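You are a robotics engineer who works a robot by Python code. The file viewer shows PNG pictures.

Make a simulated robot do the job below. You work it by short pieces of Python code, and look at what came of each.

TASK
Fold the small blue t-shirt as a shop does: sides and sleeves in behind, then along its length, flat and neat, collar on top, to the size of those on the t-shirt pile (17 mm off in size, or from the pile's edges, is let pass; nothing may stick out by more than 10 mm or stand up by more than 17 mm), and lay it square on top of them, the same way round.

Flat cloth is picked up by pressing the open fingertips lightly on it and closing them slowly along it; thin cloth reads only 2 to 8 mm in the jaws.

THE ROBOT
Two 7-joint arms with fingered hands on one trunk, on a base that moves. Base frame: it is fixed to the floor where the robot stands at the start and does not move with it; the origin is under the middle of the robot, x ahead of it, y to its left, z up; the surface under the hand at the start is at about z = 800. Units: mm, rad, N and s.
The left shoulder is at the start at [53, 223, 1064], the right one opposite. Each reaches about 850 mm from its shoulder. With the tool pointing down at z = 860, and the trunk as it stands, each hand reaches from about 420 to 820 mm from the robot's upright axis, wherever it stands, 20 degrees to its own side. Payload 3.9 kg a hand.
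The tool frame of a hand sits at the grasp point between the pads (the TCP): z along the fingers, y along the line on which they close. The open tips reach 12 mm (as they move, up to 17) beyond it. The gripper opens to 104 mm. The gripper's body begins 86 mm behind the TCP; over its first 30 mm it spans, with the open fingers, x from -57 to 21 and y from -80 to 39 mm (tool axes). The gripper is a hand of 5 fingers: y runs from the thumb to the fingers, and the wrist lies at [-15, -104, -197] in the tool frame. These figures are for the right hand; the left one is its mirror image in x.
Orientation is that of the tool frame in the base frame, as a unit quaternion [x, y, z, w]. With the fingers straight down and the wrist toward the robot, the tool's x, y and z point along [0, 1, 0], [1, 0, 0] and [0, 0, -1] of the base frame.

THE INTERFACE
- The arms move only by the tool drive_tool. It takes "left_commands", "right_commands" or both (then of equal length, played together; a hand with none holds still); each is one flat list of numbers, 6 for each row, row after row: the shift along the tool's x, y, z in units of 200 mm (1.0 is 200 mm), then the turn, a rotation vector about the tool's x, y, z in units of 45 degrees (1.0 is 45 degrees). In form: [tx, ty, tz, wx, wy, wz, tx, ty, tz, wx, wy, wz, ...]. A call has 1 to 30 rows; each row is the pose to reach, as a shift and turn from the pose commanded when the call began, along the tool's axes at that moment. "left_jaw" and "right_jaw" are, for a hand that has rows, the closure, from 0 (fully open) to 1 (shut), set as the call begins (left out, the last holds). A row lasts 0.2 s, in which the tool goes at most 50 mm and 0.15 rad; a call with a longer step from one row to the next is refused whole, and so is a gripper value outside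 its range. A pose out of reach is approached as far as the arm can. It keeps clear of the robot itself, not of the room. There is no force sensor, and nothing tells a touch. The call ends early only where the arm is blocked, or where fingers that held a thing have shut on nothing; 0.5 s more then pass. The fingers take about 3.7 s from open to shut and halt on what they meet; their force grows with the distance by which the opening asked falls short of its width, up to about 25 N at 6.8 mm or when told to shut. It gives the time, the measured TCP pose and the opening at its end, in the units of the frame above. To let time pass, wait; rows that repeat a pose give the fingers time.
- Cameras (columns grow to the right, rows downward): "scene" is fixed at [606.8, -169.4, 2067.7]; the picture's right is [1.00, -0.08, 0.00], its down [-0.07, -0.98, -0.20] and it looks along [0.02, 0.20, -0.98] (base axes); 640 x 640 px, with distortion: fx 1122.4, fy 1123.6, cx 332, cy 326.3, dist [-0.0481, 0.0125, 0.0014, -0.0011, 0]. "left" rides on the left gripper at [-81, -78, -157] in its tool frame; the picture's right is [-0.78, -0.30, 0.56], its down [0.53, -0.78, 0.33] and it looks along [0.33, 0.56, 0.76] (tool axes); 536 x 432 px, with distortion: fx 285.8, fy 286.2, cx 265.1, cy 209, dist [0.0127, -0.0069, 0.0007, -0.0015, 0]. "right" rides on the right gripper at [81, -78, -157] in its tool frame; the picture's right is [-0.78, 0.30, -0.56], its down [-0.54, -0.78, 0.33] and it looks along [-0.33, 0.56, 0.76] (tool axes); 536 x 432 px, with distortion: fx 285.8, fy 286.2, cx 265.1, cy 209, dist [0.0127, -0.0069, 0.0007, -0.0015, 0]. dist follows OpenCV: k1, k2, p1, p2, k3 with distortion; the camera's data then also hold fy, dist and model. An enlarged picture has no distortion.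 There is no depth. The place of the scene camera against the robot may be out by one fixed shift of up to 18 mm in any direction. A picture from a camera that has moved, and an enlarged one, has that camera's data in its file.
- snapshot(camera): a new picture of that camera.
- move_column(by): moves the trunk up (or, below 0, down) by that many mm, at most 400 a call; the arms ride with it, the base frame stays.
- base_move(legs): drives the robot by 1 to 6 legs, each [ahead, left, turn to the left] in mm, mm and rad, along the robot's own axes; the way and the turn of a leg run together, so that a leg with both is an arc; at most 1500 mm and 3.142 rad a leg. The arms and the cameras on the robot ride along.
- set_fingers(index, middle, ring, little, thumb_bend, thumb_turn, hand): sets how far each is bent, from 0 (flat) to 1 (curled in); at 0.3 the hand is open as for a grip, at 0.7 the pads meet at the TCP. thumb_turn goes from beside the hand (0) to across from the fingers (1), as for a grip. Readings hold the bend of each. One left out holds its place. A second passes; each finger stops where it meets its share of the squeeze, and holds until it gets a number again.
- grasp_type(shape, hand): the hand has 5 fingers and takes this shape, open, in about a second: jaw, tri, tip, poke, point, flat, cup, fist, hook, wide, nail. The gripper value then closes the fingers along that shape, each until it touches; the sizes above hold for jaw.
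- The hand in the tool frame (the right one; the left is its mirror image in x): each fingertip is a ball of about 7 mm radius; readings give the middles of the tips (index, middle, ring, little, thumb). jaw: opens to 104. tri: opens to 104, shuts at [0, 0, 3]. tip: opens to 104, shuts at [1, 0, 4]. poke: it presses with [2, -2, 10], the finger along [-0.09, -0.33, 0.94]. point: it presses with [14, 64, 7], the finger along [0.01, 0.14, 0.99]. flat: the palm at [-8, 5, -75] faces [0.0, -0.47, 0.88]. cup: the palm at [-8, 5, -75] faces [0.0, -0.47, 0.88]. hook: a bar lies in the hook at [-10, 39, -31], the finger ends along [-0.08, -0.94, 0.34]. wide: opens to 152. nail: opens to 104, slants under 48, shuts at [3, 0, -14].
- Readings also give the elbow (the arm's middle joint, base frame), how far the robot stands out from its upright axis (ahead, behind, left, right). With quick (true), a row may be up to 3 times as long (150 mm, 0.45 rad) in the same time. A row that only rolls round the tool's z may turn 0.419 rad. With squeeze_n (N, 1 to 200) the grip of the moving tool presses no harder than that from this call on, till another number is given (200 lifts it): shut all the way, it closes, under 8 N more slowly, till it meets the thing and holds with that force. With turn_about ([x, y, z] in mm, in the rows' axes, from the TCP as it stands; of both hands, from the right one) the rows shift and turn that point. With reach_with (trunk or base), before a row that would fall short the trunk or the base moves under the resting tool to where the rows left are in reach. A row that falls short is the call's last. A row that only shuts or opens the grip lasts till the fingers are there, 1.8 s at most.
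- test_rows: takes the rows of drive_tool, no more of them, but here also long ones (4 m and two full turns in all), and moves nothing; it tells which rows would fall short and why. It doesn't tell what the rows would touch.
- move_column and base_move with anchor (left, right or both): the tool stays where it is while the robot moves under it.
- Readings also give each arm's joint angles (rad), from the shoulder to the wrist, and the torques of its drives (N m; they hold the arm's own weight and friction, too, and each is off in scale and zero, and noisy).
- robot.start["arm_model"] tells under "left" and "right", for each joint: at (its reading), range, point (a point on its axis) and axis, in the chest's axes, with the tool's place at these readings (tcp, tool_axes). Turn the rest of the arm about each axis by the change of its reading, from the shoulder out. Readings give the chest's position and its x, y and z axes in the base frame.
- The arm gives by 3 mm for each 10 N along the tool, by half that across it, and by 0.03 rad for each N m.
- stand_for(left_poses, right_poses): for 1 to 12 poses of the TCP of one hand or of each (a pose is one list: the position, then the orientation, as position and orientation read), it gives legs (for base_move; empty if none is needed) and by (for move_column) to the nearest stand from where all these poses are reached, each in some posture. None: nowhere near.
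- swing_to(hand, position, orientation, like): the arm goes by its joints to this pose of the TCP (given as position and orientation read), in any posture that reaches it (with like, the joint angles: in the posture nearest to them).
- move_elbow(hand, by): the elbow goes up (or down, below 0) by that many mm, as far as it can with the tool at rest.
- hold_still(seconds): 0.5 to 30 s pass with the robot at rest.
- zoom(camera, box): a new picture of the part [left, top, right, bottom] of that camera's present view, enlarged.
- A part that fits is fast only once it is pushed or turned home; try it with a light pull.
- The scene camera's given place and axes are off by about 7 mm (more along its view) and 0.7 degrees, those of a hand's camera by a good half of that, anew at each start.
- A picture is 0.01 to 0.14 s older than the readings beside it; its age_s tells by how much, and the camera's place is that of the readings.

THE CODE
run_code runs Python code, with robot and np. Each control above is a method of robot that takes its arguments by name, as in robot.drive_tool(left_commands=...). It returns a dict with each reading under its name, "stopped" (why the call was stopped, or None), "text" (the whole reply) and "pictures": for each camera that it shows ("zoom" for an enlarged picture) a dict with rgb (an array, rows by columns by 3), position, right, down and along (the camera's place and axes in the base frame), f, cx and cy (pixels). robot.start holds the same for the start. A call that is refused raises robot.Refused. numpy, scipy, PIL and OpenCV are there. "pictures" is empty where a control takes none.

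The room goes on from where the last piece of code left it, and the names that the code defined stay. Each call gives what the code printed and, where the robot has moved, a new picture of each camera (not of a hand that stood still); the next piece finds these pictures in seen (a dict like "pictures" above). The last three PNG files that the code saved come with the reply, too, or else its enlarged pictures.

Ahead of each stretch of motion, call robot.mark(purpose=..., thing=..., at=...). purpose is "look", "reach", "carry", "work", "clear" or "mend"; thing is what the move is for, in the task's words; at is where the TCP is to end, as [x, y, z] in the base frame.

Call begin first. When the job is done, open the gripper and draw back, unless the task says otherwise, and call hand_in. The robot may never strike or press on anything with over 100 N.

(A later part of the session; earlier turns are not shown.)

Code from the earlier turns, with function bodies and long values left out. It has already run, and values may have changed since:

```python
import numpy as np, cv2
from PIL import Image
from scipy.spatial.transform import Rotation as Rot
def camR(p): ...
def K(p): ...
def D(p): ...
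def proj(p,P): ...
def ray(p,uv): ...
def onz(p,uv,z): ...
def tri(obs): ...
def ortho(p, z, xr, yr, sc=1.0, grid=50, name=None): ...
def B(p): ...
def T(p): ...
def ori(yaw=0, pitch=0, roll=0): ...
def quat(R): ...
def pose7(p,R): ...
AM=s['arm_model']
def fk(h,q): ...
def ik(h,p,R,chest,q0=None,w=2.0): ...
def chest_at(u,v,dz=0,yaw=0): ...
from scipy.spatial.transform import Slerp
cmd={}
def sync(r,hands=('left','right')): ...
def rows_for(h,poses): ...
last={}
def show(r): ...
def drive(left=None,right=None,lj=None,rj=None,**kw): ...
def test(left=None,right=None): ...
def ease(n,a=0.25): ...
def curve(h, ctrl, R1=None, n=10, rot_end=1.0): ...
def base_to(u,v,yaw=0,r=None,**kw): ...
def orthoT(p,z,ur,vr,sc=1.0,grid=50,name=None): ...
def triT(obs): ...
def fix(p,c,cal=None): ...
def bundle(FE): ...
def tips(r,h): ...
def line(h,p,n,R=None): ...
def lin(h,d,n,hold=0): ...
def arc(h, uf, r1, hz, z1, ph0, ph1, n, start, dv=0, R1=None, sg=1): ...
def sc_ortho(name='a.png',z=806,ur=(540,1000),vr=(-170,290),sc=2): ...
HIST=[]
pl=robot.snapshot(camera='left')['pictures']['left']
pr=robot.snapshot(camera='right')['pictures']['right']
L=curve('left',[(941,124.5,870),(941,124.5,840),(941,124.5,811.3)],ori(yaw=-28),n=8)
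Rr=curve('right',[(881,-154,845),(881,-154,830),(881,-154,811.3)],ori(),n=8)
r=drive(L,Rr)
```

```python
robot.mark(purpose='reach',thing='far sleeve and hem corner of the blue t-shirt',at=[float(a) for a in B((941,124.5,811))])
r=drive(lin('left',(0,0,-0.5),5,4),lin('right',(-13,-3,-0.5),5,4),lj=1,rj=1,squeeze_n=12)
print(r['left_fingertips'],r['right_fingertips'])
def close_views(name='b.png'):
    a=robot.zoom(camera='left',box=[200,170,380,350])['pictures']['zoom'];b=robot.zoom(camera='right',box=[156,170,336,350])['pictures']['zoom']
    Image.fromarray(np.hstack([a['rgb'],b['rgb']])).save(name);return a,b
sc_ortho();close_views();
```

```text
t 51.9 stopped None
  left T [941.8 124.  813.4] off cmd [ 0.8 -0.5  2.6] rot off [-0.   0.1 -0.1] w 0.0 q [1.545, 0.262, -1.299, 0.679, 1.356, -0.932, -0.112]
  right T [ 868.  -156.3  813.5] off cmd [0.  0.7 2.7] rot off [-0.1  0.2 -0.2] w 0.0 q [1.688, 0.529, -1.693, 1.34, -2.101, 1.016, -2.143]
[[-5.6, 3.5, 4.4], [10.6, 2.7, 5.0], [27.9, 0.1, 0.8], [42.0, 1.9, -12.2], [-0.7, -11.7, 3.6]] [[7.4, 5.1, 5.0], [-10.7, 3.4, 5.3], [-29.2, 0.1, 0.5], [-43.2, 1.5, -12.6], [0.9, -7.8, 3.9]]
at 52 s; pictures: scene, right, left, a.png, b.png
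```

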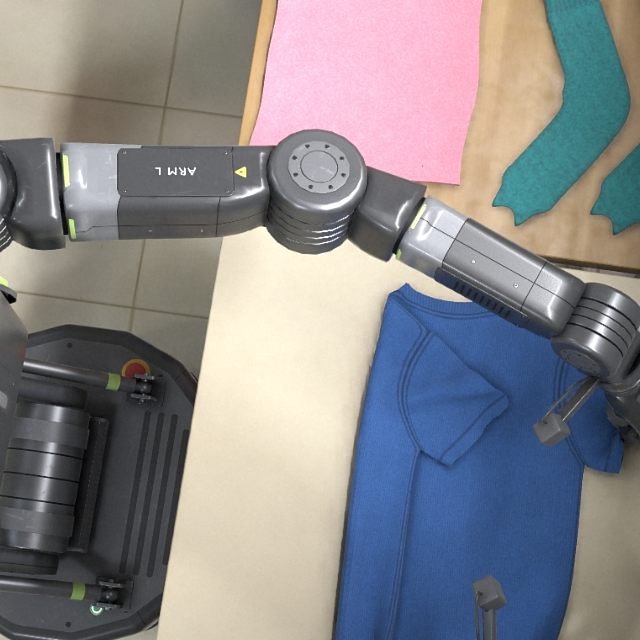

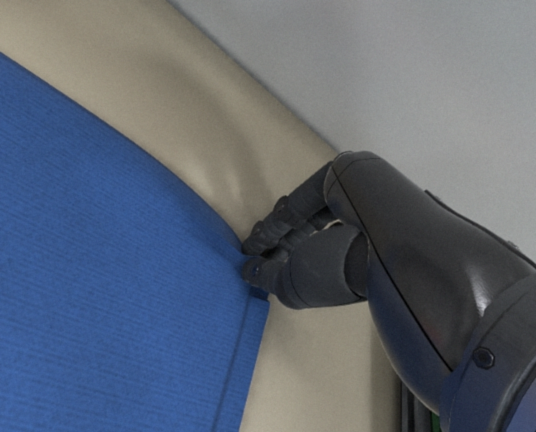

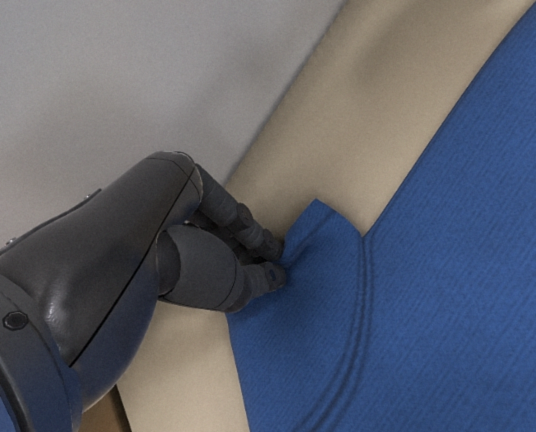

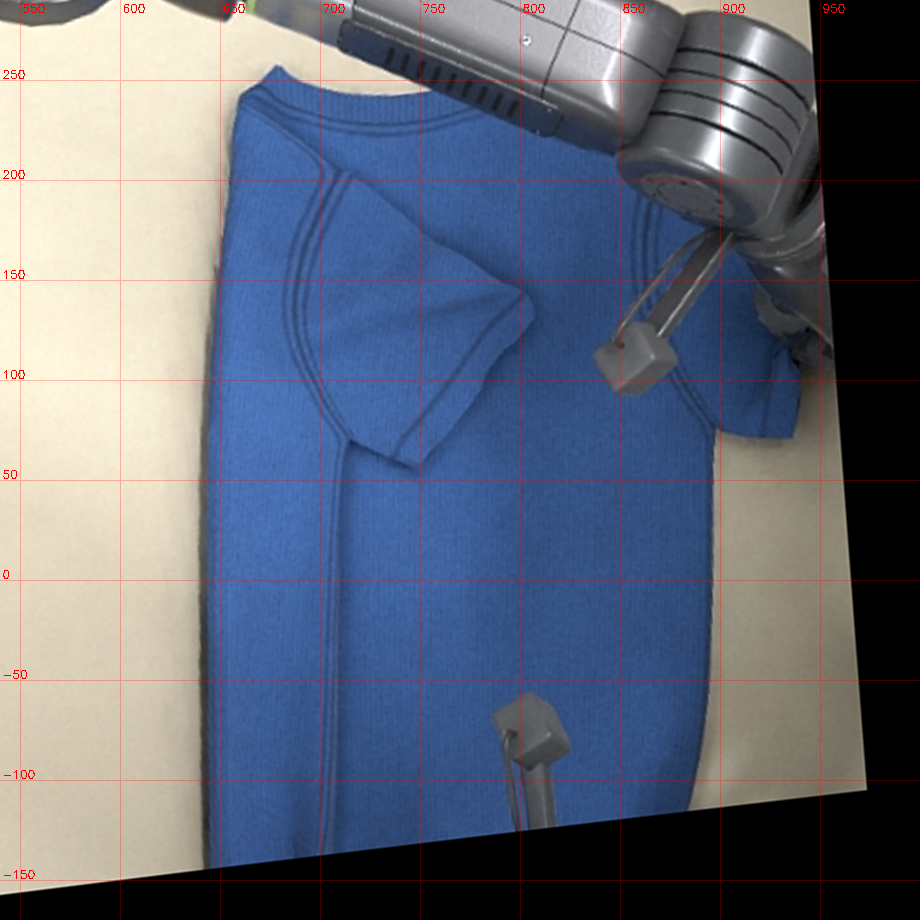

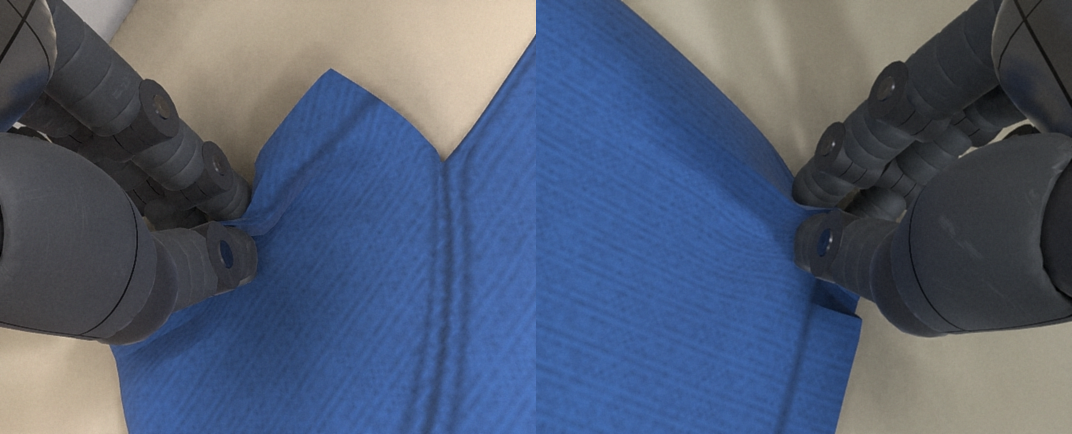

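```python
def chest_now(r=None):
    r=r or last['r'];return np.array(r['chest position']),np.array(r['chest axes']).T
def scan(h,poses,q=None,chest=None,every=1):
    q=np.array(last['r'][h+'_joint angles']) if q is None else q;chest=chest or chest_now()
    for i,(p,R) in enumerate(poses):
        q,e,m,pts=ik(h,p,R,chest,q)
        if i%every==every-1 or i==len(poses)-1: print('  ',h,np.round(T(p)),'err %.1f margin %.2f'%(e,m),np.round(q,2),'elbow',np.round(T(pts[3])),'wrist',np.round(T(pts[6])))
    return q
SL=np.array([941,124.5,812.]);SR=np.array([868,-157,812.])
for yw,pi in((20,30),(10,25)):
    L=arc('left',826,94,95,832,0,180,22,SL,dv=0,R1=ori(yaw=yw,pitch=pi),sg=-1)
    Rr=arc('right',824,45,36,829,0,180,22,SR,dv=0,R1=ori(pitch=30),sg=-1)
    scan('left',L,every=6);test(L,Rr)
scan('right',Rr,every=6);
```

```text
left [910. 125. 878.] err 0.0 margin 0.87 [ 1.6   0.47 -1.36  1.19  1.05 -1.    0.48] elbow [ 550.  350. 1034.] wrist [ 829.  160. 1023.]
   left [808. 125. 917.] err 0.0 margin 0.64 [ 1.59  0.66 -1.37  1.86  0.63 -1.37  1.17] elbow [ 521.  404. 1034.] wrist [ 695.  135. 1044.]
   left [736. 125. 863.] err 0.0 margin 0.23 [ 1.43  0.61 -1.51  2.13  0.2  -1.77  1.61] elbow [520. 391. 986.] wrist [604. 103. 968.]
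   left [732. 125. 832.] err 0.0 margin 0.15 [ 1.36  0.55 -1.58  2.09  0.06 -1.86  1.72] elbow [521. 375. 963.] wrist [597.  91. 929.]
right hand would fall short: row 19, 20, 21, 22 (row 19: joint 5 at its end (1 is at the shoulder); short by 5.0 mm and 0.035 rad; another posture of the arm reaches the last pose; with reach_with the robot looks for a place from which the rows are in reach)
left fingertips at the last pose, as now bent (base frame): [[748.0, -29.0, 830.0], [746.0, -11.0, 829.0], [739.0, 5.0, 831.0], [732.0, 19.0, 844.0], [735.0, -24.0, 823.0]]
right fingertips at the last pose, as now bent (base frame): [[741.0, -302.0, 828.0], [736.0, -319.0, 827.0], [727.0, -335.0, 829.0], [719.0, -349.0, 840.0], [728.0, -307.0, 822.0]]
   left [910. 125. 878.] err 0.0 margin 0.87 [ 1.6   0.46 -1.35  1.16  1.11 -0.99  0.4 ] elbow [ 551.  349. 1035.] wrist [ 833.  164. 1024.]
   left [808. 125. 917.] err 0.0 margin 0.69 [ 1.59  0.69 -1.35  1.83  0.74 -1.28  1.05] elbow [ 515.  413. 1037.] wrist [ 703.  147. 1049.]
   left [736. 125. 863.] err 0.0 margin 0.36 [ 1.43  0.7  -1.45  2.15  0.31 -1.58  1.49] elbow [503. 417. 992.] wrist [611. 125. 978.]
   left [732. 125. 832.] err 0.0 margin 0.37 [ 1.35  0.67 -1.51  2.14  0.16 -1.64  1.59] elbow [503. 407. 970.] wrist [602. 117. 941.]
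right hand would fall short: row 19, 20, 21, 22 (row 19: joint 5 at its end (1 is at the shoulder); short by 5.0 mm and 0.035 rad; another posture of the arm reaches the last pose; with reach_with the robot looks for a place from which the rows are in reach)
left fingertips at the last pose, as now bent (base frame): [[747.0, -30.0, 830.0], [747.0, -12.0, 829.0], [743.0, 5.0, 831.0], [740.0, 20.0, 844.0], [734.0, -23.0, 824.0]]
right fingertips at the last pose, as now bent (base frame): [[741.0, -302.0, 828.0], [736.0, -319.0, 827.0], [727.0, -335.0, 829.0], [719.0, -349.0, 840.0], [728.0, -307.0, 822.0]]
   right [ 858. -157.  839.] err 0.0 margin 0.61 [ 1.71  0.6  -1.69  1.51 -2.25  1.03 -2.  ] elbow [ 529. -395. 1061.] wrist [ 769. -172.  983.]
   right [ 816. -157.  857.] err 0.0 margin 0.31 [ 1.69  0.73 -1.7   1.83 -2.55  1.11 -1.75] elbow [ 505. -430. 1057.] wrist [ 704. -172.  983.]
   right [ 782. -157.  840.] err 5.1 margin 0.03 [ 2.18  0.5  -2.49  2.02 -2.83  1.05 -0.92] elbow [ 519. -371. 1182.] wrist [ 651. -169.  948.]
   right [ 779. -157.  829.] err 20.5 margin 0.03 [ 2.18  0.42 -2.54  2.02 -2.83  1.11 -0.83] elbow [ 528. -348. 1187.] wrist [ 646. -158.  939.]
at 52 s; pictures: scene
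```

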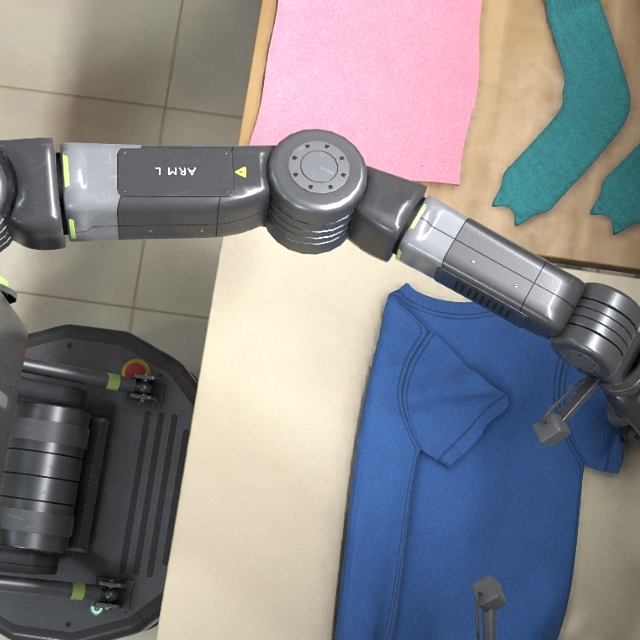

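```python
L=arc('left',826,92,95,834,0,180,22,SL,dv=0,R1=ori(yaw=18,pitch=30),sg=-1)
Rr=arc('right',824,43,36,829,0,180,22,SR,dv=0,R1=ori(pitch=19),sg=-1)
test(L,Rr)
Lf,Rf=L,Rr
robot.mark(purpose='work',thing='fold the far side and sleeve of the blue t-shirt',at=[float(a) for a in L[-1][0]])
r=drive(L[:12],Rr[:12])
```

```text
every row is in reach
left fingertips at the last pose, as now bent (base frame): [[750.0, -30.0, 832.0], [748.0, -12.0, 831.0], [742.0, 4.0, 833.0], [735.0, 19.0, 846.0], [737.0, -24.0, 825.0]]
right fingertips at the last pose, as now bent (base frame): [[742.0, -302.0, 826.0], [737.0, -320.0, 826.0], [729.0, -336.0, 829.0], [723.0, -350.0, 841.0], [729.0, -307.0, 823.0]]
t 55.4 stopped None
  left T [807.9 124.5 918. ] off cmd [0.1 0.  0.3] rot off [-0.1  0.2  0. ] w 0.0 q [1.66, 0.677, -1.447, 1.869, 0.665, -1.325, 1.194]
  right T [ 815.9 -156.7  857.7] off cmd [-0.4  0.3  0.8] rot off [-0.1  0.2 -0.2] w 0.0 q [1.738, 0.709, -1.689, 1.773, -2.377, 1.121, -1.848]
at 56 s; pictures: scene, right, left
```

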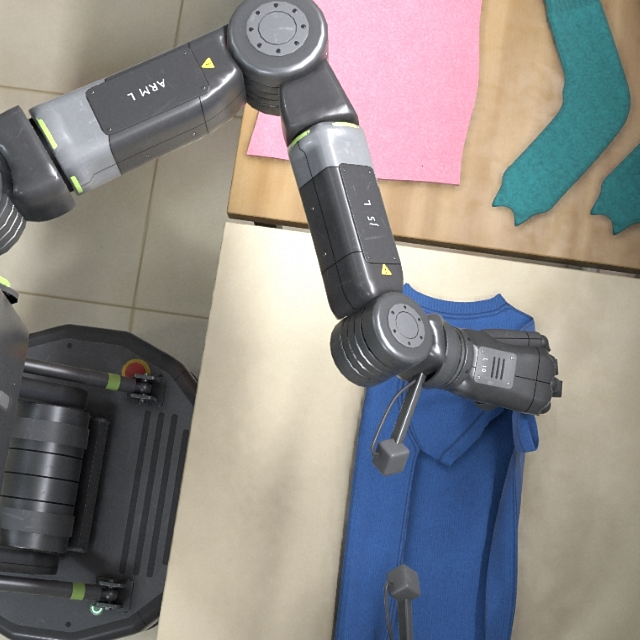

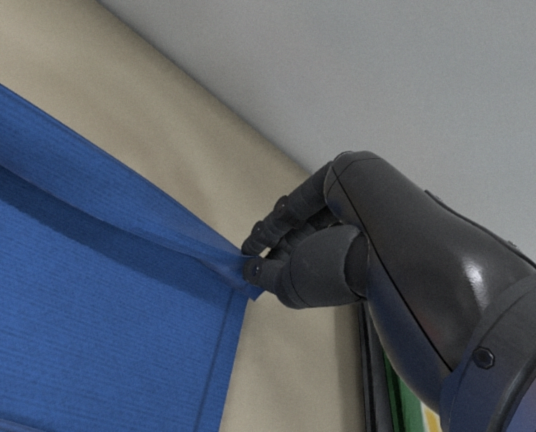

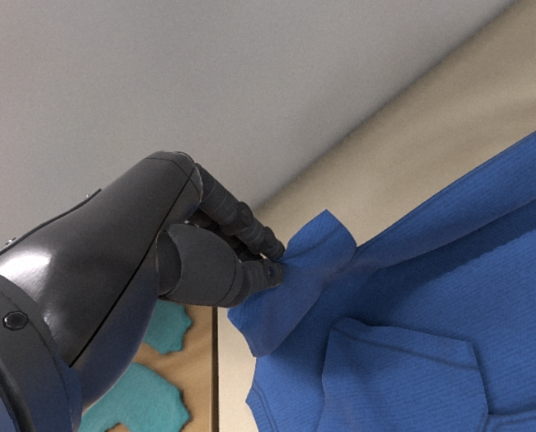

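```python
HIST.append(dict(seen))
r=drive(Lf[12:],Rf[12:])
sc_ortho();
pr=robot.snapshot(camera='right')['pictures']['right']
orthoT(fix(pr,'right'),808,(620,900),(-240,0),3,grid=20,name='c.png');
```

```text
t 58.4 stopped None
  left T [733.7 124.5 833.8] off cmd [-0.3 -0.  -0.2] rot off [ 0.1  0.4 -0. ] w 0.0 q [1.419, 0.574, -1.627, 2.107, 0.101, -1.824, 1.742]
  right T [ 781.  -156.9  828.8] off cmd [ 0.   0.1 -0.2] rot off [ 0.2  0.3 -0.1] w 0.0 q [1.646, 0.782, -1.745, 1.977, -2.712, 1.164, -1.614]
at 59 s; pictures: scene, right, left, a.png, c.png
```

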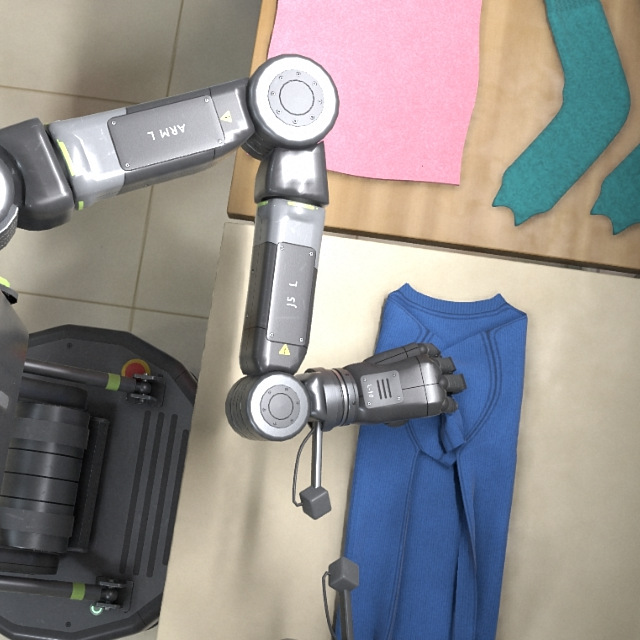

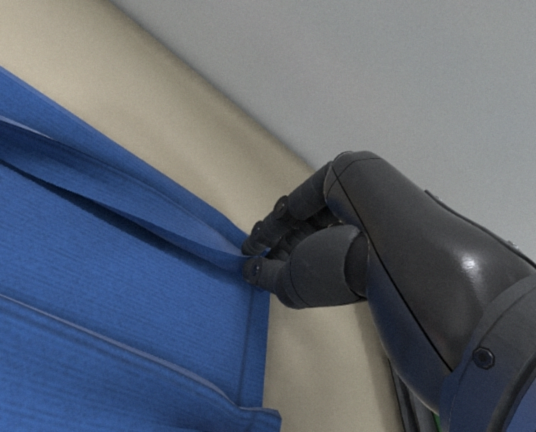

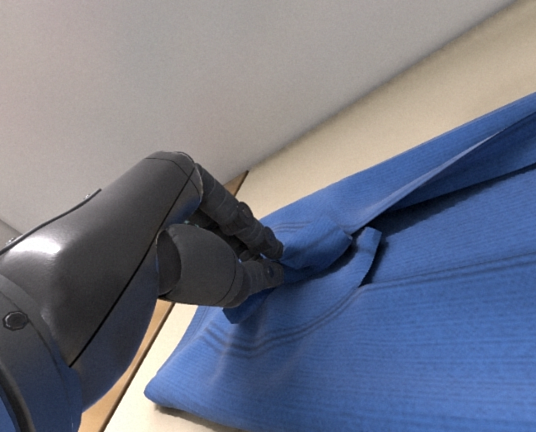

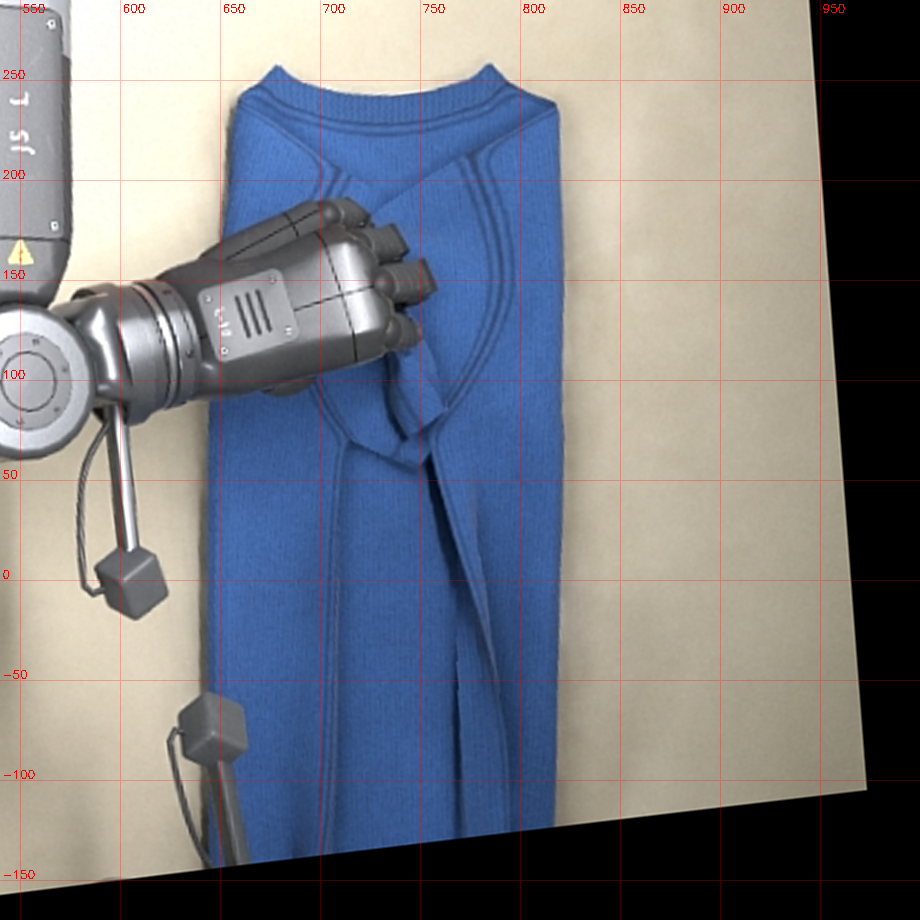

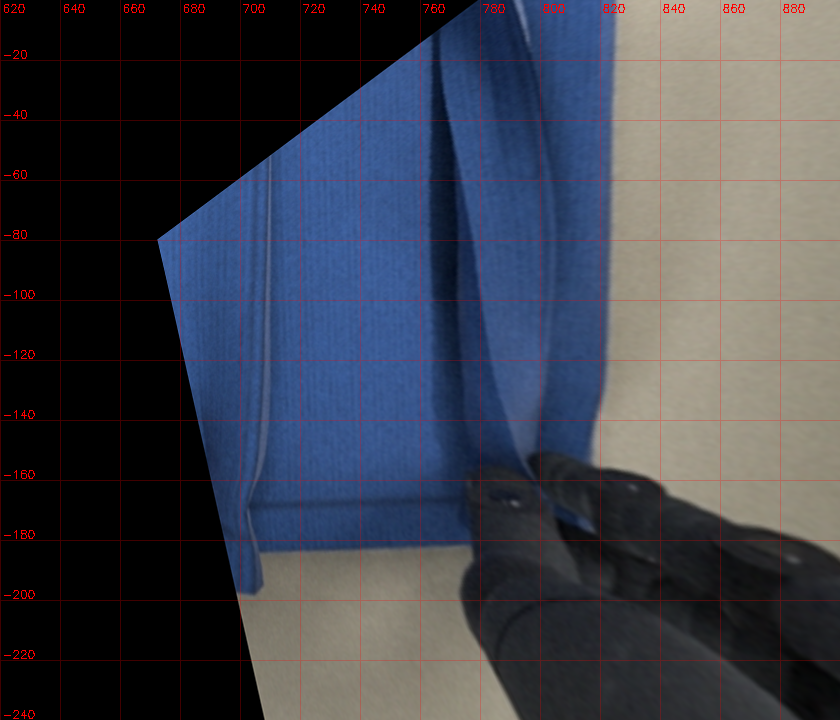

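```python
L=line('left',(720,122,840),5,ori(yaw=14,pitch=20));Rr=line('right',(768,-157,831),5,ori(pitch=12))
c0=dict(cmd);cmd['left']=L[-1];cmd['right']=Rr[-1]
L+=curve('left',[(680,112,848),(665,90,880),(680,40,930)],ori(yaw=-10,pitch=0),n=9)
Rr+=curve('right',[(735,-158,836),(700,-175,860),(680,-205,900)],ori(yaw=25),n=9)
cmd.update(c0)
test(L,Rr)
robot.mark(purpose='clear',thing='far side of the blue t-shirt',at=[float(a) for a in L[-1][0]])
r=drive(L,Rr,lj=0.62,rj=0.62)
sc_ortho();
pr=robot.snapshot(camera='right')['pictures']['right'];pl=robot.snapshot(camera='left')['pictures']['left']
orthoT(fix(pr,'right'),808,(600,880),(-260,0),3,grid=20,name='c.png');
```

```text
every row is in reach
left fingertips at the last pose, as now bent (base frame): [[676.0, -104.0, 926.0], [681.0, -86.0, 924.0], [685.0, -70.0, 929.0], [692.0, -56.0, 942.0], [667.0, -91.0, 926.0]]
right fingertips at the last pose, as now bent (base frame): [[629.0, -327.0, 895.0], [632.0, -345.0, 895.0], [633.0, -362.0, 900.0], [637.0, -377.0, 912.0], [618.0, -337.0, 896.0]]
t 62.5 stopped None
  left T [680.3  40.1 930.2] off cmd [0.3 0.1 0.2] rot off [-0.1 -0.1  0.1] w 38.2 q [1.658, 0.52, -1.283, 2.042, 1.007, -1.641, 1.244]
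  right T [ 680.8 -204.3  899.8] off cmd [ 0.8  0.7 -0.2] rot off [-0.1 -0.2 -0. ] w 40.2 q [1.918, 1.091, -1.686, 2.117, -1.861, 1.045, -2.454]
at 62 s; pictures: scene, right, left, a.png, c.png
```

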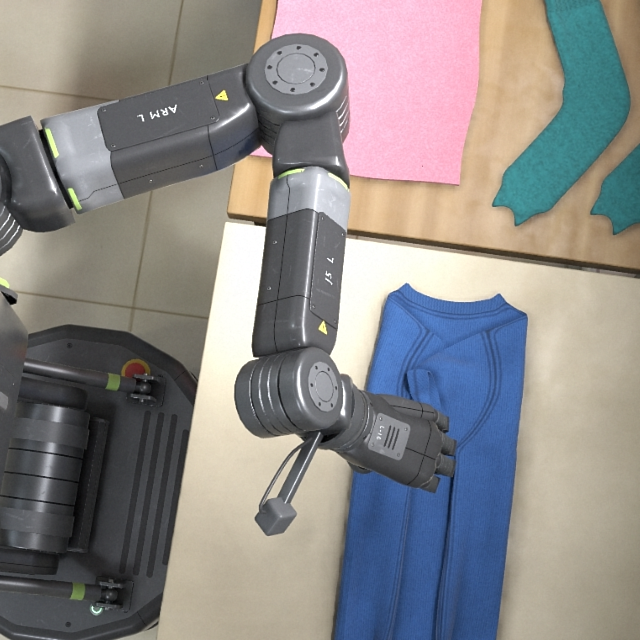

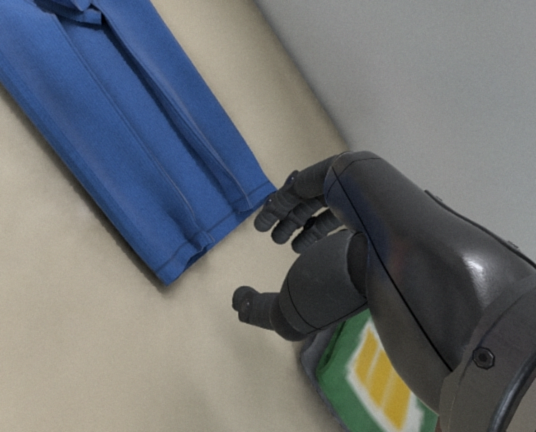

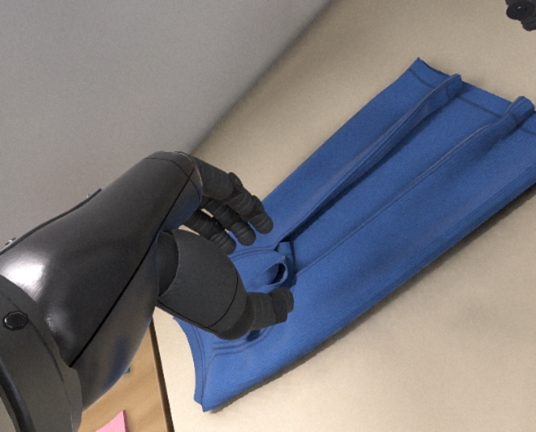

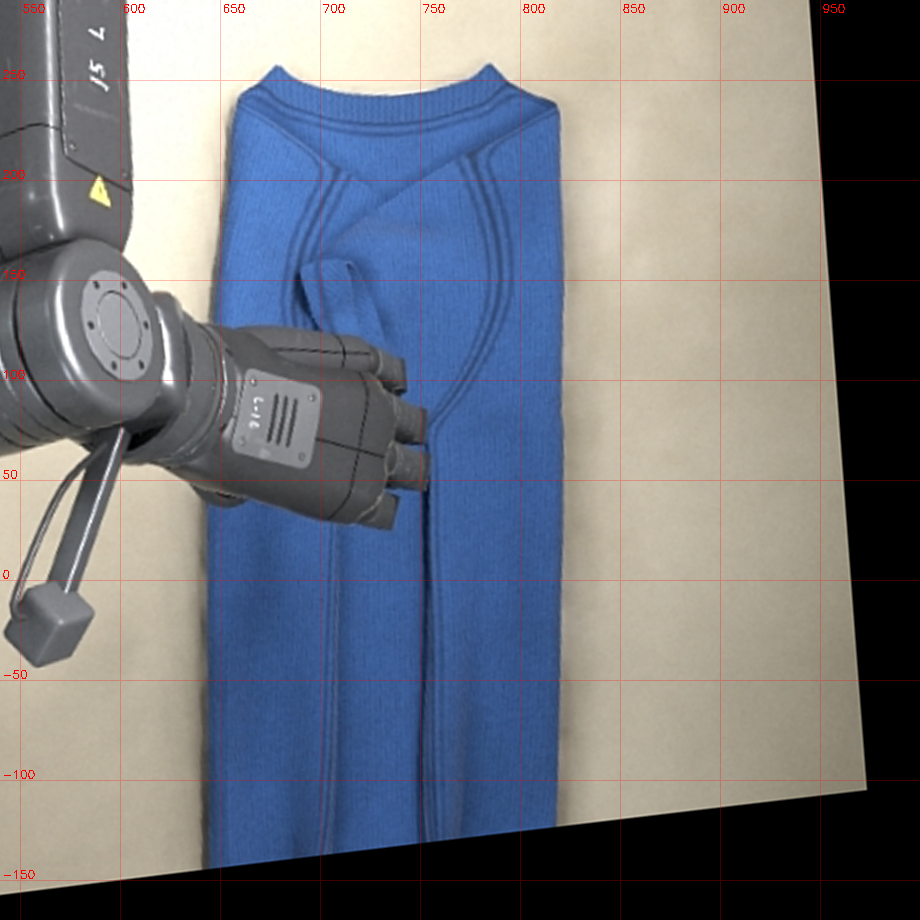

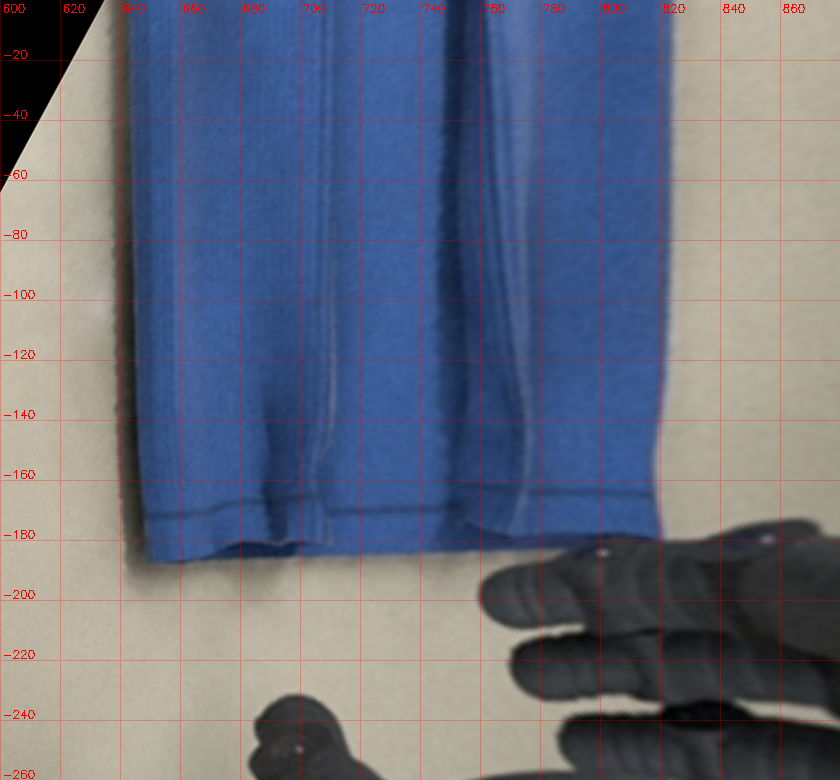

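```python
P7={'left':pl,'right':pr,'scene':seen['scene']}
za=robot.zoom(camera='left',box=[376,40,536,200])['pictures']['zoom']
zb=robot.zoom(camera='left',box=[200,215,330,365])['pictures']['zoom']
zc=robot.zoom(camera='right',box=[120,150,290,300])['pictures']['zoom']
zd=robot.zoom(camera='right',box=[10,0,150,110])['pictures']['zoom']
ze=robot.zoom(camera='scene',box=[370,280,540,450])['pictures']['zoom']
def tile(ims,name,h=480):
    Image.fromarray(np.hstack([cv2.resize(i['rgb'],(int(i['rgb'].shape[1]*h/i['rgb'].shape[0]),h),interpolation=cv2.INTER_CUBIC) for i in ims])).save(name)
tile([za,zc],'a.png',434);tile([zb,zd],'b.png');Image.fromarray(ze['rgb']).save('c.png');print(za['rgb'].shape,zc['rgb'].shape,zb['rgb'].shape,zd['rgb'].shape)
```

```text
(434, 536, 3) (434, 536, 3) (434, 536, 3) (434, 536, 3)
at 62 s; pictures: a.png, b.png, c.png
```

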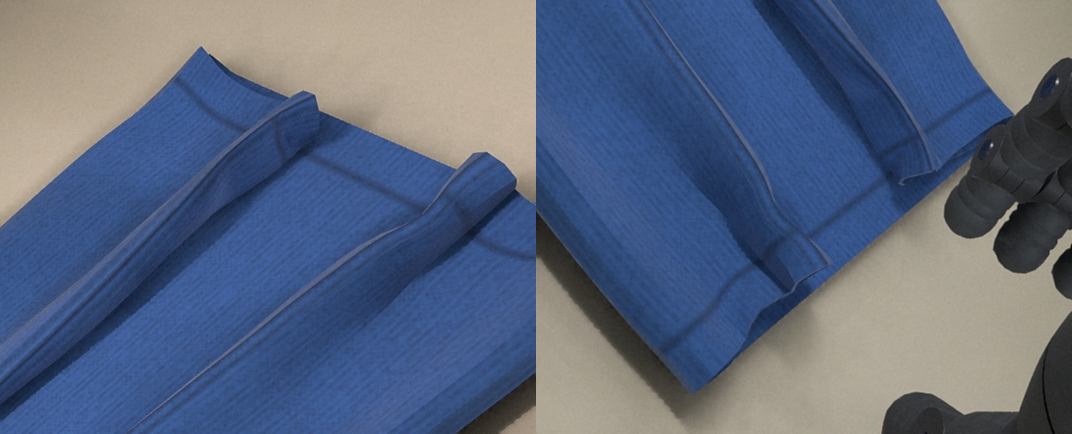

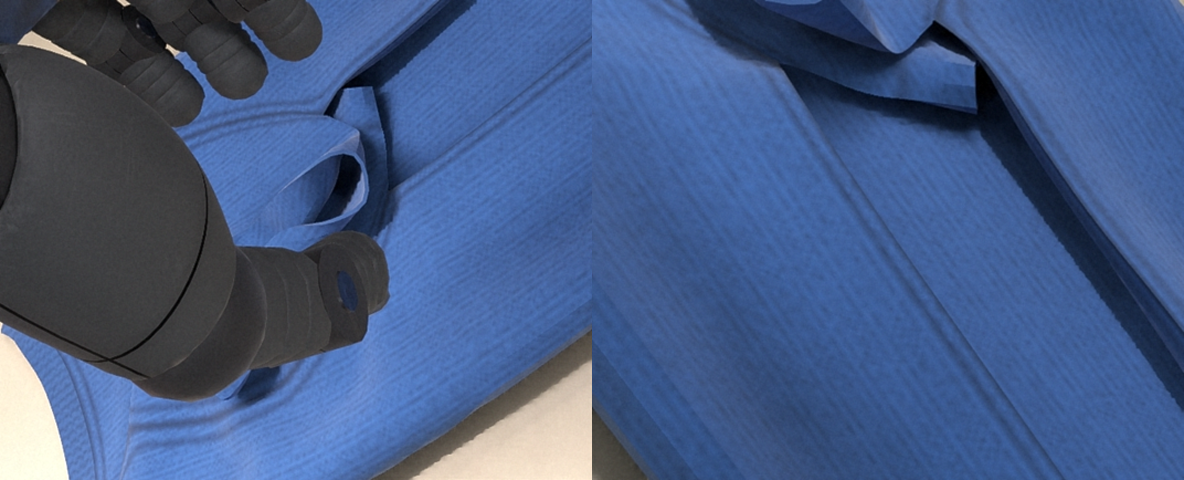

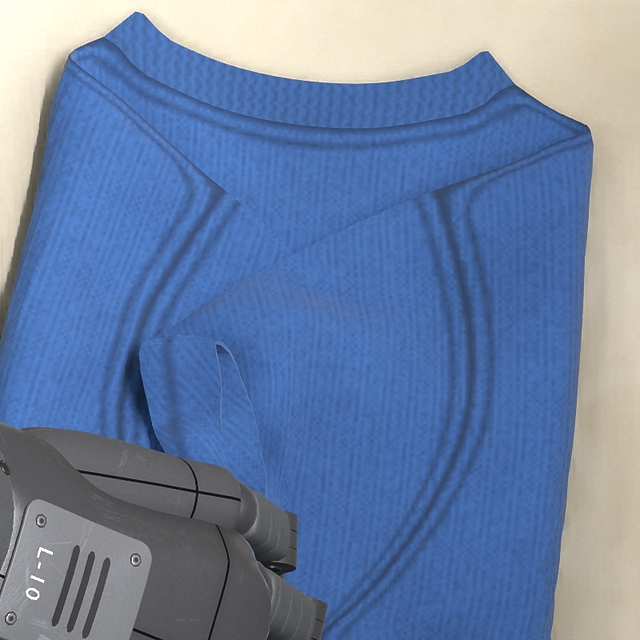

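```python
def tt(*obs): 
    X,e=tri([(fix(p,c),uv) for c,p,uv in obs]);return np.round(T(X),1),[list(a) for a in e]
k=434/480
print('near sleeve corner',tt(('left',zb,(373*k,88*k)),('right',zd,(385*k,113*k))))
print('near sleeve corner2',tt(('left',zb,(343*k,88*k)),('right',zd,(385*k,62*k))))
print('near armpit',tt(('left',zb,(389*k,190*k)),('right',zd,(190*k,66*k))))
print('far armpit',tt(('left',zb,(326*k,114*k)),('right',zd,(342*k,22*k))))
print('far cuff low corner',tt(('left',zb,(358*k,140*k)),('right',zd,(305*k,52*k))))
print('far flap hem corner',tt(('left',za,(318,132)),('right',zc,(366,184))))
print('far flap ridge',tt(('left',za,(305,92)),('right',zc,(404,169))))
print('near flap hem corner',tt(('left',za,(487,153)),('right',zc,(296,263))))
print('near flap ridge',tt(('left',za,(516,182)),('right',zc,(262,285))))
def best(h,p,R,chest,n=25,seed=0):
    rs=np.random.RandomState(seed);rg=np.array(AM[h]['range']);out=[]
    for i in range(n):
        q0=np.r_[1.7,0.7,-1.5,1.6,rs.uniform(-2.8,2.8),rs.uniform(-1.9,1.9),rs.uniform(-3,3)]
        q,e,m,pts=ik(h,p,R,chest,q0)
        if e<1.5 and not any(np.abs(q[4:]-o[0][4:]).max()<1 for o in out): out.append((q,m,T(pts[3])))
    return out
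for h,p,yw,pi in (('left',(790,-170,815),-90,0),('left',(790,215,840),-90,30),('left',(790,225,815),-120,0),('right',(672,-172,815),90,0),('right',(672,-172,815),60,0),('right',(672,215,840),90,-30),('right',(672,225,815),-60,0),('right',(672,225,815),-45,0)):
    print(h,p,yw,pi)
    for q,m,el in best(h,B(p),ori(yw,pi),chest_at(200,60),n=12): print('     ',np.round(q,2),round(m,2),np.round(el))
```

```text
near sleeve corner (array([750.4,  56.1, 808.9]), [[np.float64(1.6), np.float64(2.8)], [np.float64(5.0), np.float64(-1.3)]])
near sleeve corner2 (array([754.5,  63.6, 815.2]), [[np.float64(1.9), np.float64(3.2)], [np.float64(5.7), np.float64(-1.6)]])
near armpit (array([716.8,  71.3, 807.7]), [[np.float64(2.0), np.float64(3.5)], [np.float64(6.6), np.float64(-1.2)]])
far armpit (array([751. ,  74.1, 815.4]), [[np.float64(1.9), np.float64(3.2)], [np.float64(5.8), np.float64(-1.5)]])
far cuff low corner (array([738.9,  70.3, 811.1]), [[np.float64(-0.2), np.float64(-0.4)], [np.float64(-0.7), np.float64(0.1)]])
far flap hem corner (array([ 754.7, -175.7,  807.3]), [[np.float64(1.2), np.float64(2.1)], [np.float64(2.2), np.float64(-1.0)]])
far flap ridge (array([ 763.1, -179. ,  819.9]), [[np.float64(0.9), np.float64(1.6)], [np.float64(1.6), np.float64(-0.7)]])
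near flap hem corner (array([ 700.7, -181.2,  826.1]), [[np.float64(0.3), np.float64(0.4)], [np.float64(0.5), np.float64(-0.2)]])
near flap ridge (array([ 690.4, -180.7,  819.9]), [[np.float64(0.9), np.float64(1.2)], [np.float64(1.3), np.float64(-0.6)]])
left (790, -170, 815) -90 0
left (790, 215, 840) -90 30
      [ 1.74  0.63 -2.04  0.96 -0.01  1.19  1.32] 0.52 [ 526.  462. 1061.]
      [ 1.92  0.5  -2.54  0.96 -2.69 -1.24 -2.04] 0.03 [ 541.  431. 1105.]
      [ 1.46  0.67 -1.42  0.96  2.6  -1.26 -1.57] 0.27 [512. 470. 998.]
left (790, 225, 815) -120 0
      [ 1.82  0.32 -2.17  0.68 -0.44  1.51  1.21] 0.4 [ 567.  369. 1083.]
      [ 1.78  0.33 -2.05  0.68  2.59 -1.52 -1.9 ] 0.27 [ 566.  374. 1075.]
right (672, -172, 815) 90 0
      [ 2.05  0.97 -2.19  1.67 -0.74  0.92  1.85] 0.37 [ 444. -424. 1117.]
      [ 1.7   1.04 -1.7   1.67  2.13 -1.08 -1.13] 0.73 [ 433. -436. 1058.]
right (672, -172, 815) 60 0
      [ 2.14  1.08 -2.28  1.9  -1.15  0.6   2.61] 0.29 [ 410. -445. 1121.]
      [ 1.51  1.17 -1.48  1.9   1.7  -0.9  -0.41] 0.62 [ 395. -457. 1035.]
right (672, 215, 840) 90 -30
      [ 1.95 -0.33 -1.99  0.92 -1.03  1.22  2.7 ] 0.07 [ 548.  -39. 1125.]
      [ 1.64 -0.29 -1.43  0.92  1.46 -1.54 -0.37] 0.11 [ 558.  -50. 1042.]
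right (672, 225, 815) -60 0
right (672, 225, 815) -45 0
at 62 s; pictures: none, as the robot has not moved
```

```python
robot.mark(purpose='reach',thing='smooth the far cuff of the blue t-shirt',at=[float(a) for a in cmd['left'][0]])
r=robot.grasp_type(shape='flat',hand='left');show(r)
print(r['left_fingertips'],r['left_bend'])
n_=np.array([0,-0.47,0.88]);f_=np.array([0,0.88,0.47])
print(np.round(np.array(r['left_fingertips'])@np.c_[[1,0,0],f_,n_],1))
pl=robot.snapshot(camera='left')['pictures']['left'];Image.fromarray(cv2.resize(pl['rgb'],None,fx=1.6,fy=1.6,interpolation=cv2.INTER_CUBIC)).save('a.png')
zs=robot.zoom(camera='scene',box=[220,330,560,560])['pictures']['zoom'];Image.fromarray(zs['rgb']).save('b.png')
```

```text
t 63.4 stopped None
  left T [680.4  40.  930.3] off cmd [ 0.4 -0.   0.3] rot off [-0.1 -0.1 -0.1] w 96.0 q [1.658, 0.52, -1.283, 2.042, 1.007, -1.641, 1.244]
  right T [ 680.7 -204.4  899.8] off cmd [ 0.7  0.6 -0.2] rot off [-0.1 -0.2 -0. ] w 40.2 q [1.918, 1.091, -1.686, 2.117, -1.861, 1.045, -2.454]
[[-11.3, 94.5, -23.1], [9.5, 104.6, -18.0], [32.2, 90.1, -16.7], [54.5, 72.1, -32.0], [-47.0, 53.4, -47.8]] [0.02, 0.01, 0.07, 0.07, 0.33, 0.07]
[[-11.3  72.3 -64.7]
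 [  9.5  83.6 -65. ]
 [ 32.2  71.4 -57. ]
 [ 54.5  48.4 -62. ]
 [-47.   24.5 -67.2]]
at 63 s; pictures: scene, left, a.png, b.png
```

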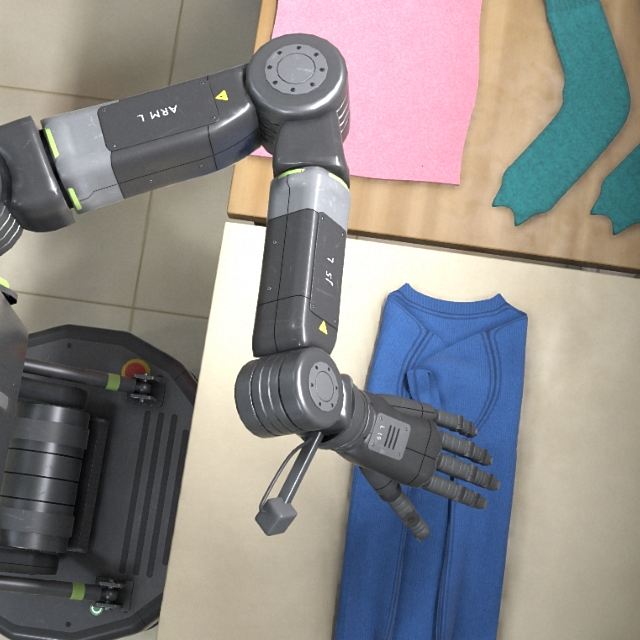

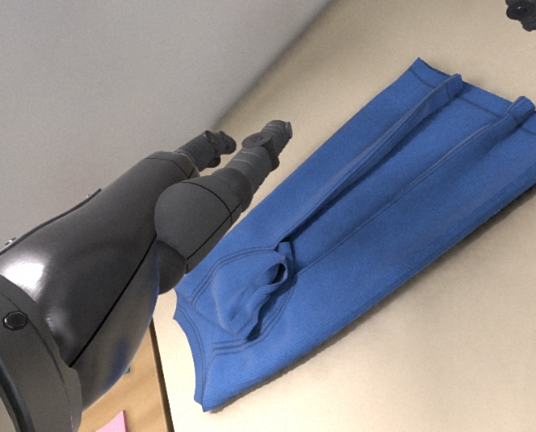

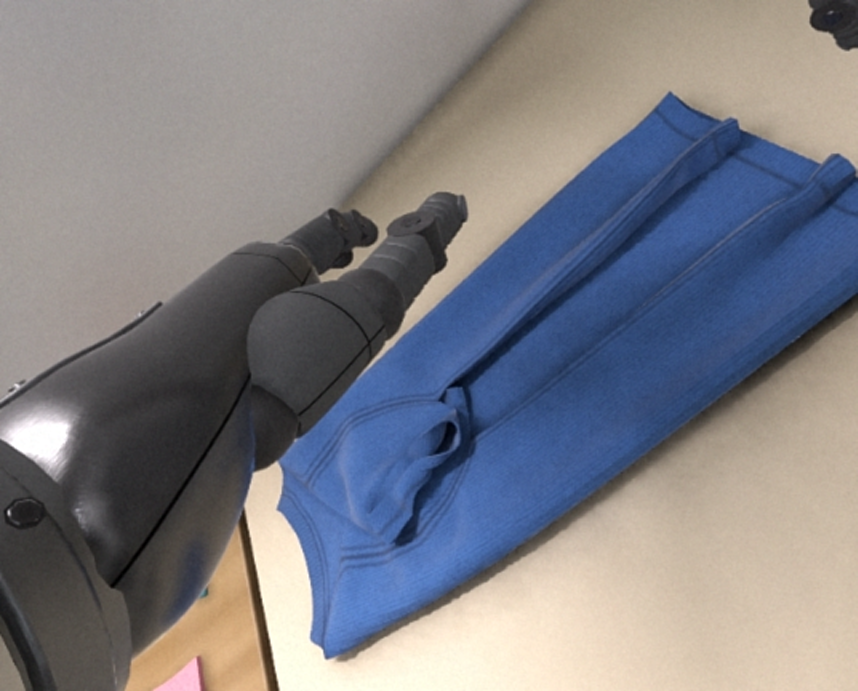

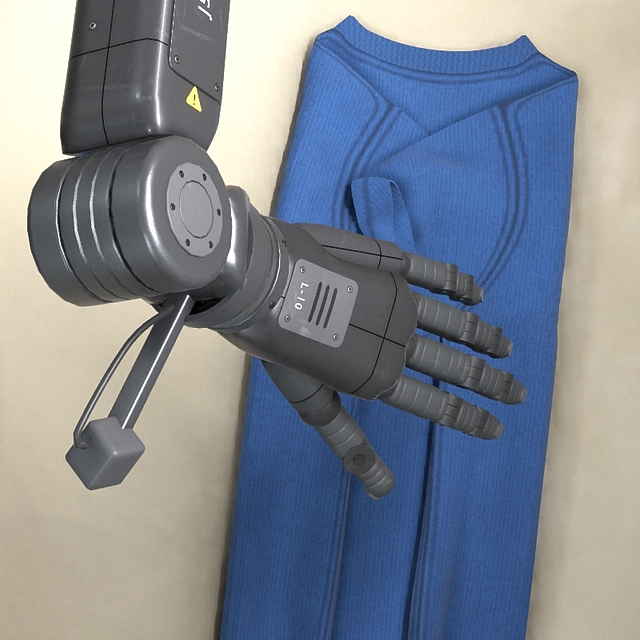

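```python
zb=robot.zoom(camera='left',box=[205,230,315,350])['pictures']['zoom'];Image.fromarray(zb['rgb']).save('a.png')
print('cuff top corner',tt(('left',pl,(246,336)),('scene',ze,(218,341))))
PAD={'left':np.array([10,0,0])+45*f_-56*n_,'right':np.array([-10,0,0])+45*f_-56*n_}
def padpose(h,p,yaw,pitch=24,roll=0):
    R=ori(yaw,pitch,roll);return (B(p)-R@PAD[h],R)
def seg(a,b,n,e=None):
    sl=Slerp([0,1],Rot.from_matrix([a[1],b[1]]))
    return [(a[0]+(b[0]-a[0])*t,sl(t).as_matrix()) for t in (ease(n) if e is None else e)]
def curvep(h,ctrl,R1,n,off,start=None):
    # like curve(), but for the point 'off' (tool frame) of the hand
    old=cmd[h];st=start or old;cmd[h]=(st[0]+st[1]@off,st[1])
    o=curve(h,ctrl,R1,n);cmd[h]=old
    return [(p-R@off,R) for p,R in o]
print('pad now',np.round(T(cmd['left'][0]+cmd['left'][1]@PAD['left'])))
Rw=ori(-35,24)
L=curvep('left',[(760,100,930),(750,115,880),(738,115,856)],Rw,9,PAD['left'])
L+=curvep('left',[(715,107,848),(700,101,836),(700,101,813)],Rw,9,PAD['left'],start=L[-1])
scan('left',L,every=3);test(L)
```

```text
cuff top corner (array([710.1, 165.3, 790. ]), [[np.float64(0.4), np.float64(-5.3)], [np.float64(-14.5), np.float64(-12.3)]])
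pad now [747.  38. 958.]
   left [690.  81. 901.] err 0.0 margin 0.36 [ 1.54  0.74 -1.3   2.16  0.87 -1.39  1.1 ] elbow [ 503.  426. 1024.] wrist [ 610.  125. 1044.]
   left [696. 122. 847.] err 0.0 margin 0.30 [ 1.34  1.   -1.34  2.21  0.65 -0.93  0.94] elbow [434. 484. 996.] wrist [604. 190. 973.]
   left [692. 135. 803.] err 0.0 margin 0.35 [ 1.16  1.1  -1.37  2.17  0.43 -0.59  0.91] elbow [396. 502. 979.] wrist [596. 220. 915.]
   left [676. 129. 796.] err 0.0 margin 0.30 [ 1.11  1.1  -1.35  2.21  0.35 -0.62  0.96] elbow [391. 503. 972.] wrist [580. 214. 907.]
   left [658. 122. 779.] err 0.0 margin 0.27 [ 1.03  1.09 -1.34  2.24  0.24 -0.64  1.02] elbow [384. 501. 960.] wrist [562. 208. 890.]
   left [654. 121. 760.] err 0.0 margin 0.29 [ 0.97  1.08 -1.34  2.22  0.16 -0.63  1.04] elbow [381. 499. 949.] wrist [558. 206. 872.]
every row is in reach
left fingertips at the last pose, as now bent (base frame): [[710.0, -74.0, 820.0], [734.0, -69.0, 820.0], [741.0, -44.0, 813.0], [741.0, -12.0, 819.0], [652.0, -66.0, 826.0]]
at 63 s; pictures: scene, a.png
```

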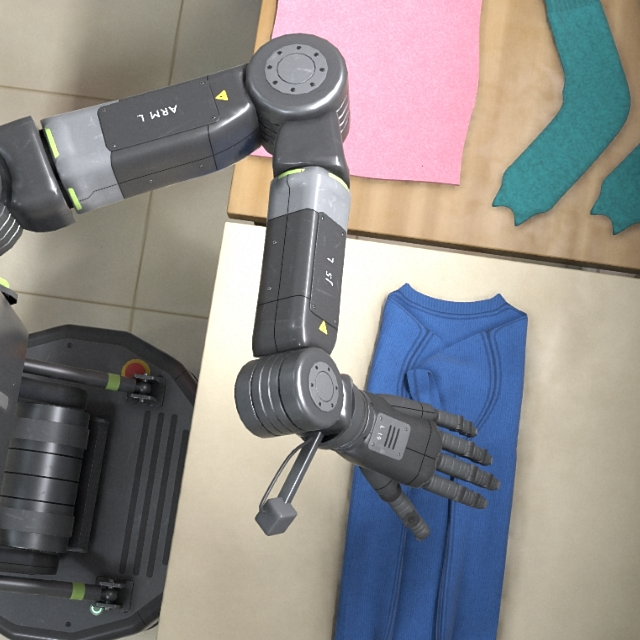

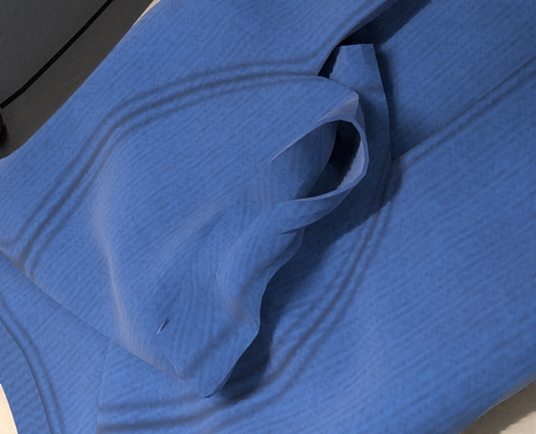

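```python
print('cuff top corner',tt(('left',zb,(163,327)),('scene',ze,(218,341))))
FT=np.array(r['left_fingertips']);MID=FT[1]
def lowest(pose,F=FT): return np.round(T(pose[0]+F@pose[1].T)-[0,0,7])
Ra_=ori(0,-8,0);Rb_=ori(0,21,-3)
L=curvep('left',[(790,95,915),(792,124,880),(787,124,833)],Ra_,8,MID)
print(lowest(L[-1]))
L+=curvep('left',[(745,121,833)],ori(0,-2),5,MID,start=L[-1])
print(lowest(L[-1]))
L+=curvep('left',[(739,120,833),(738,120,820)],Rb_,7,MID,start=L[-1])
print(lowest(L[-1]),lowest((L[-1][0],ori(0,21,3))))
scan('left',L,every=4);test(L)
```

```text
cuff top corner (array([713.4, 154.8, 828.2]), [[np.float64(-0.9), np.float64(5.3)], [np.float64(3.6), np.float64(3.6)]])
[[778. 103. 832.]
 [787. 124. 826.]
 [772. 147. 827.]
 [757. 169. 844.]
 [740.  68. 863.]]
[[735. 100. 831.]
 [745. 121. 826.]
 [730. 144. 825.]
 [713. 166. 841.]
 [695.  64. 858.]]
[[726.  99. 815.]
 [738. 120. 813.]
 [725. 143. 805.]
 [703. 166. 812.]
 [678.  65. 825.]] [[727.  97. 814.]
 [738. 118. 814.]
 [724. 141. 809.]
 [701. 162. 818.]
 [680.  60. 821.]]
   left [683.  95. 893.] err 0.0 margin 0.40 [ 1.58  0.66 -1.3   2.06  1.01 -1.6   1.23] elbow [ 520.  405. 1032.] wrist [ 624.  115. 1050.]
   left [681. 115. 830.] err 0.0 margin 0.45 [ 1.48  0.7  -1.36  2.03  0.94 -1.56  1.28] elbow [ 508.  415. 1004.] wrist [632. 129. 992.]
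   left [645. 112. 820.] err 0.0 margin 0.29 [ 1.43  0.73 -1.4   2.22  0.79 -1.6   1.42] elbow [498. 424. 994.] wrist [581. 127. 977.]
   left [639. 111. 798.] err 0.0 margin 0.18 [ 1.34  0.77 -1.5   2.33  0.46 -1.57  1.53] elbow [484. 432. 972.] wrist [548. 129. 940.]
   left [647. 110. 766.] err 0.0 margin 0.19 [ 1.19  0.78 -1.64  2.33 -0.02 -1.51  1.65] elbow [464. 436. 939.] wrist [525. 133. 883.]
every row is in reach
left fingertips at the last pose, as now bent (base frame): [[731.0, -46.0, 822.0], [748.0, -28.0, 820.0], [739.0, -4.0, 813.0], [722.0, 22.0, 819.0], [679.0, -71.0, 832.0]]
at 63 s; pictures: scene
```

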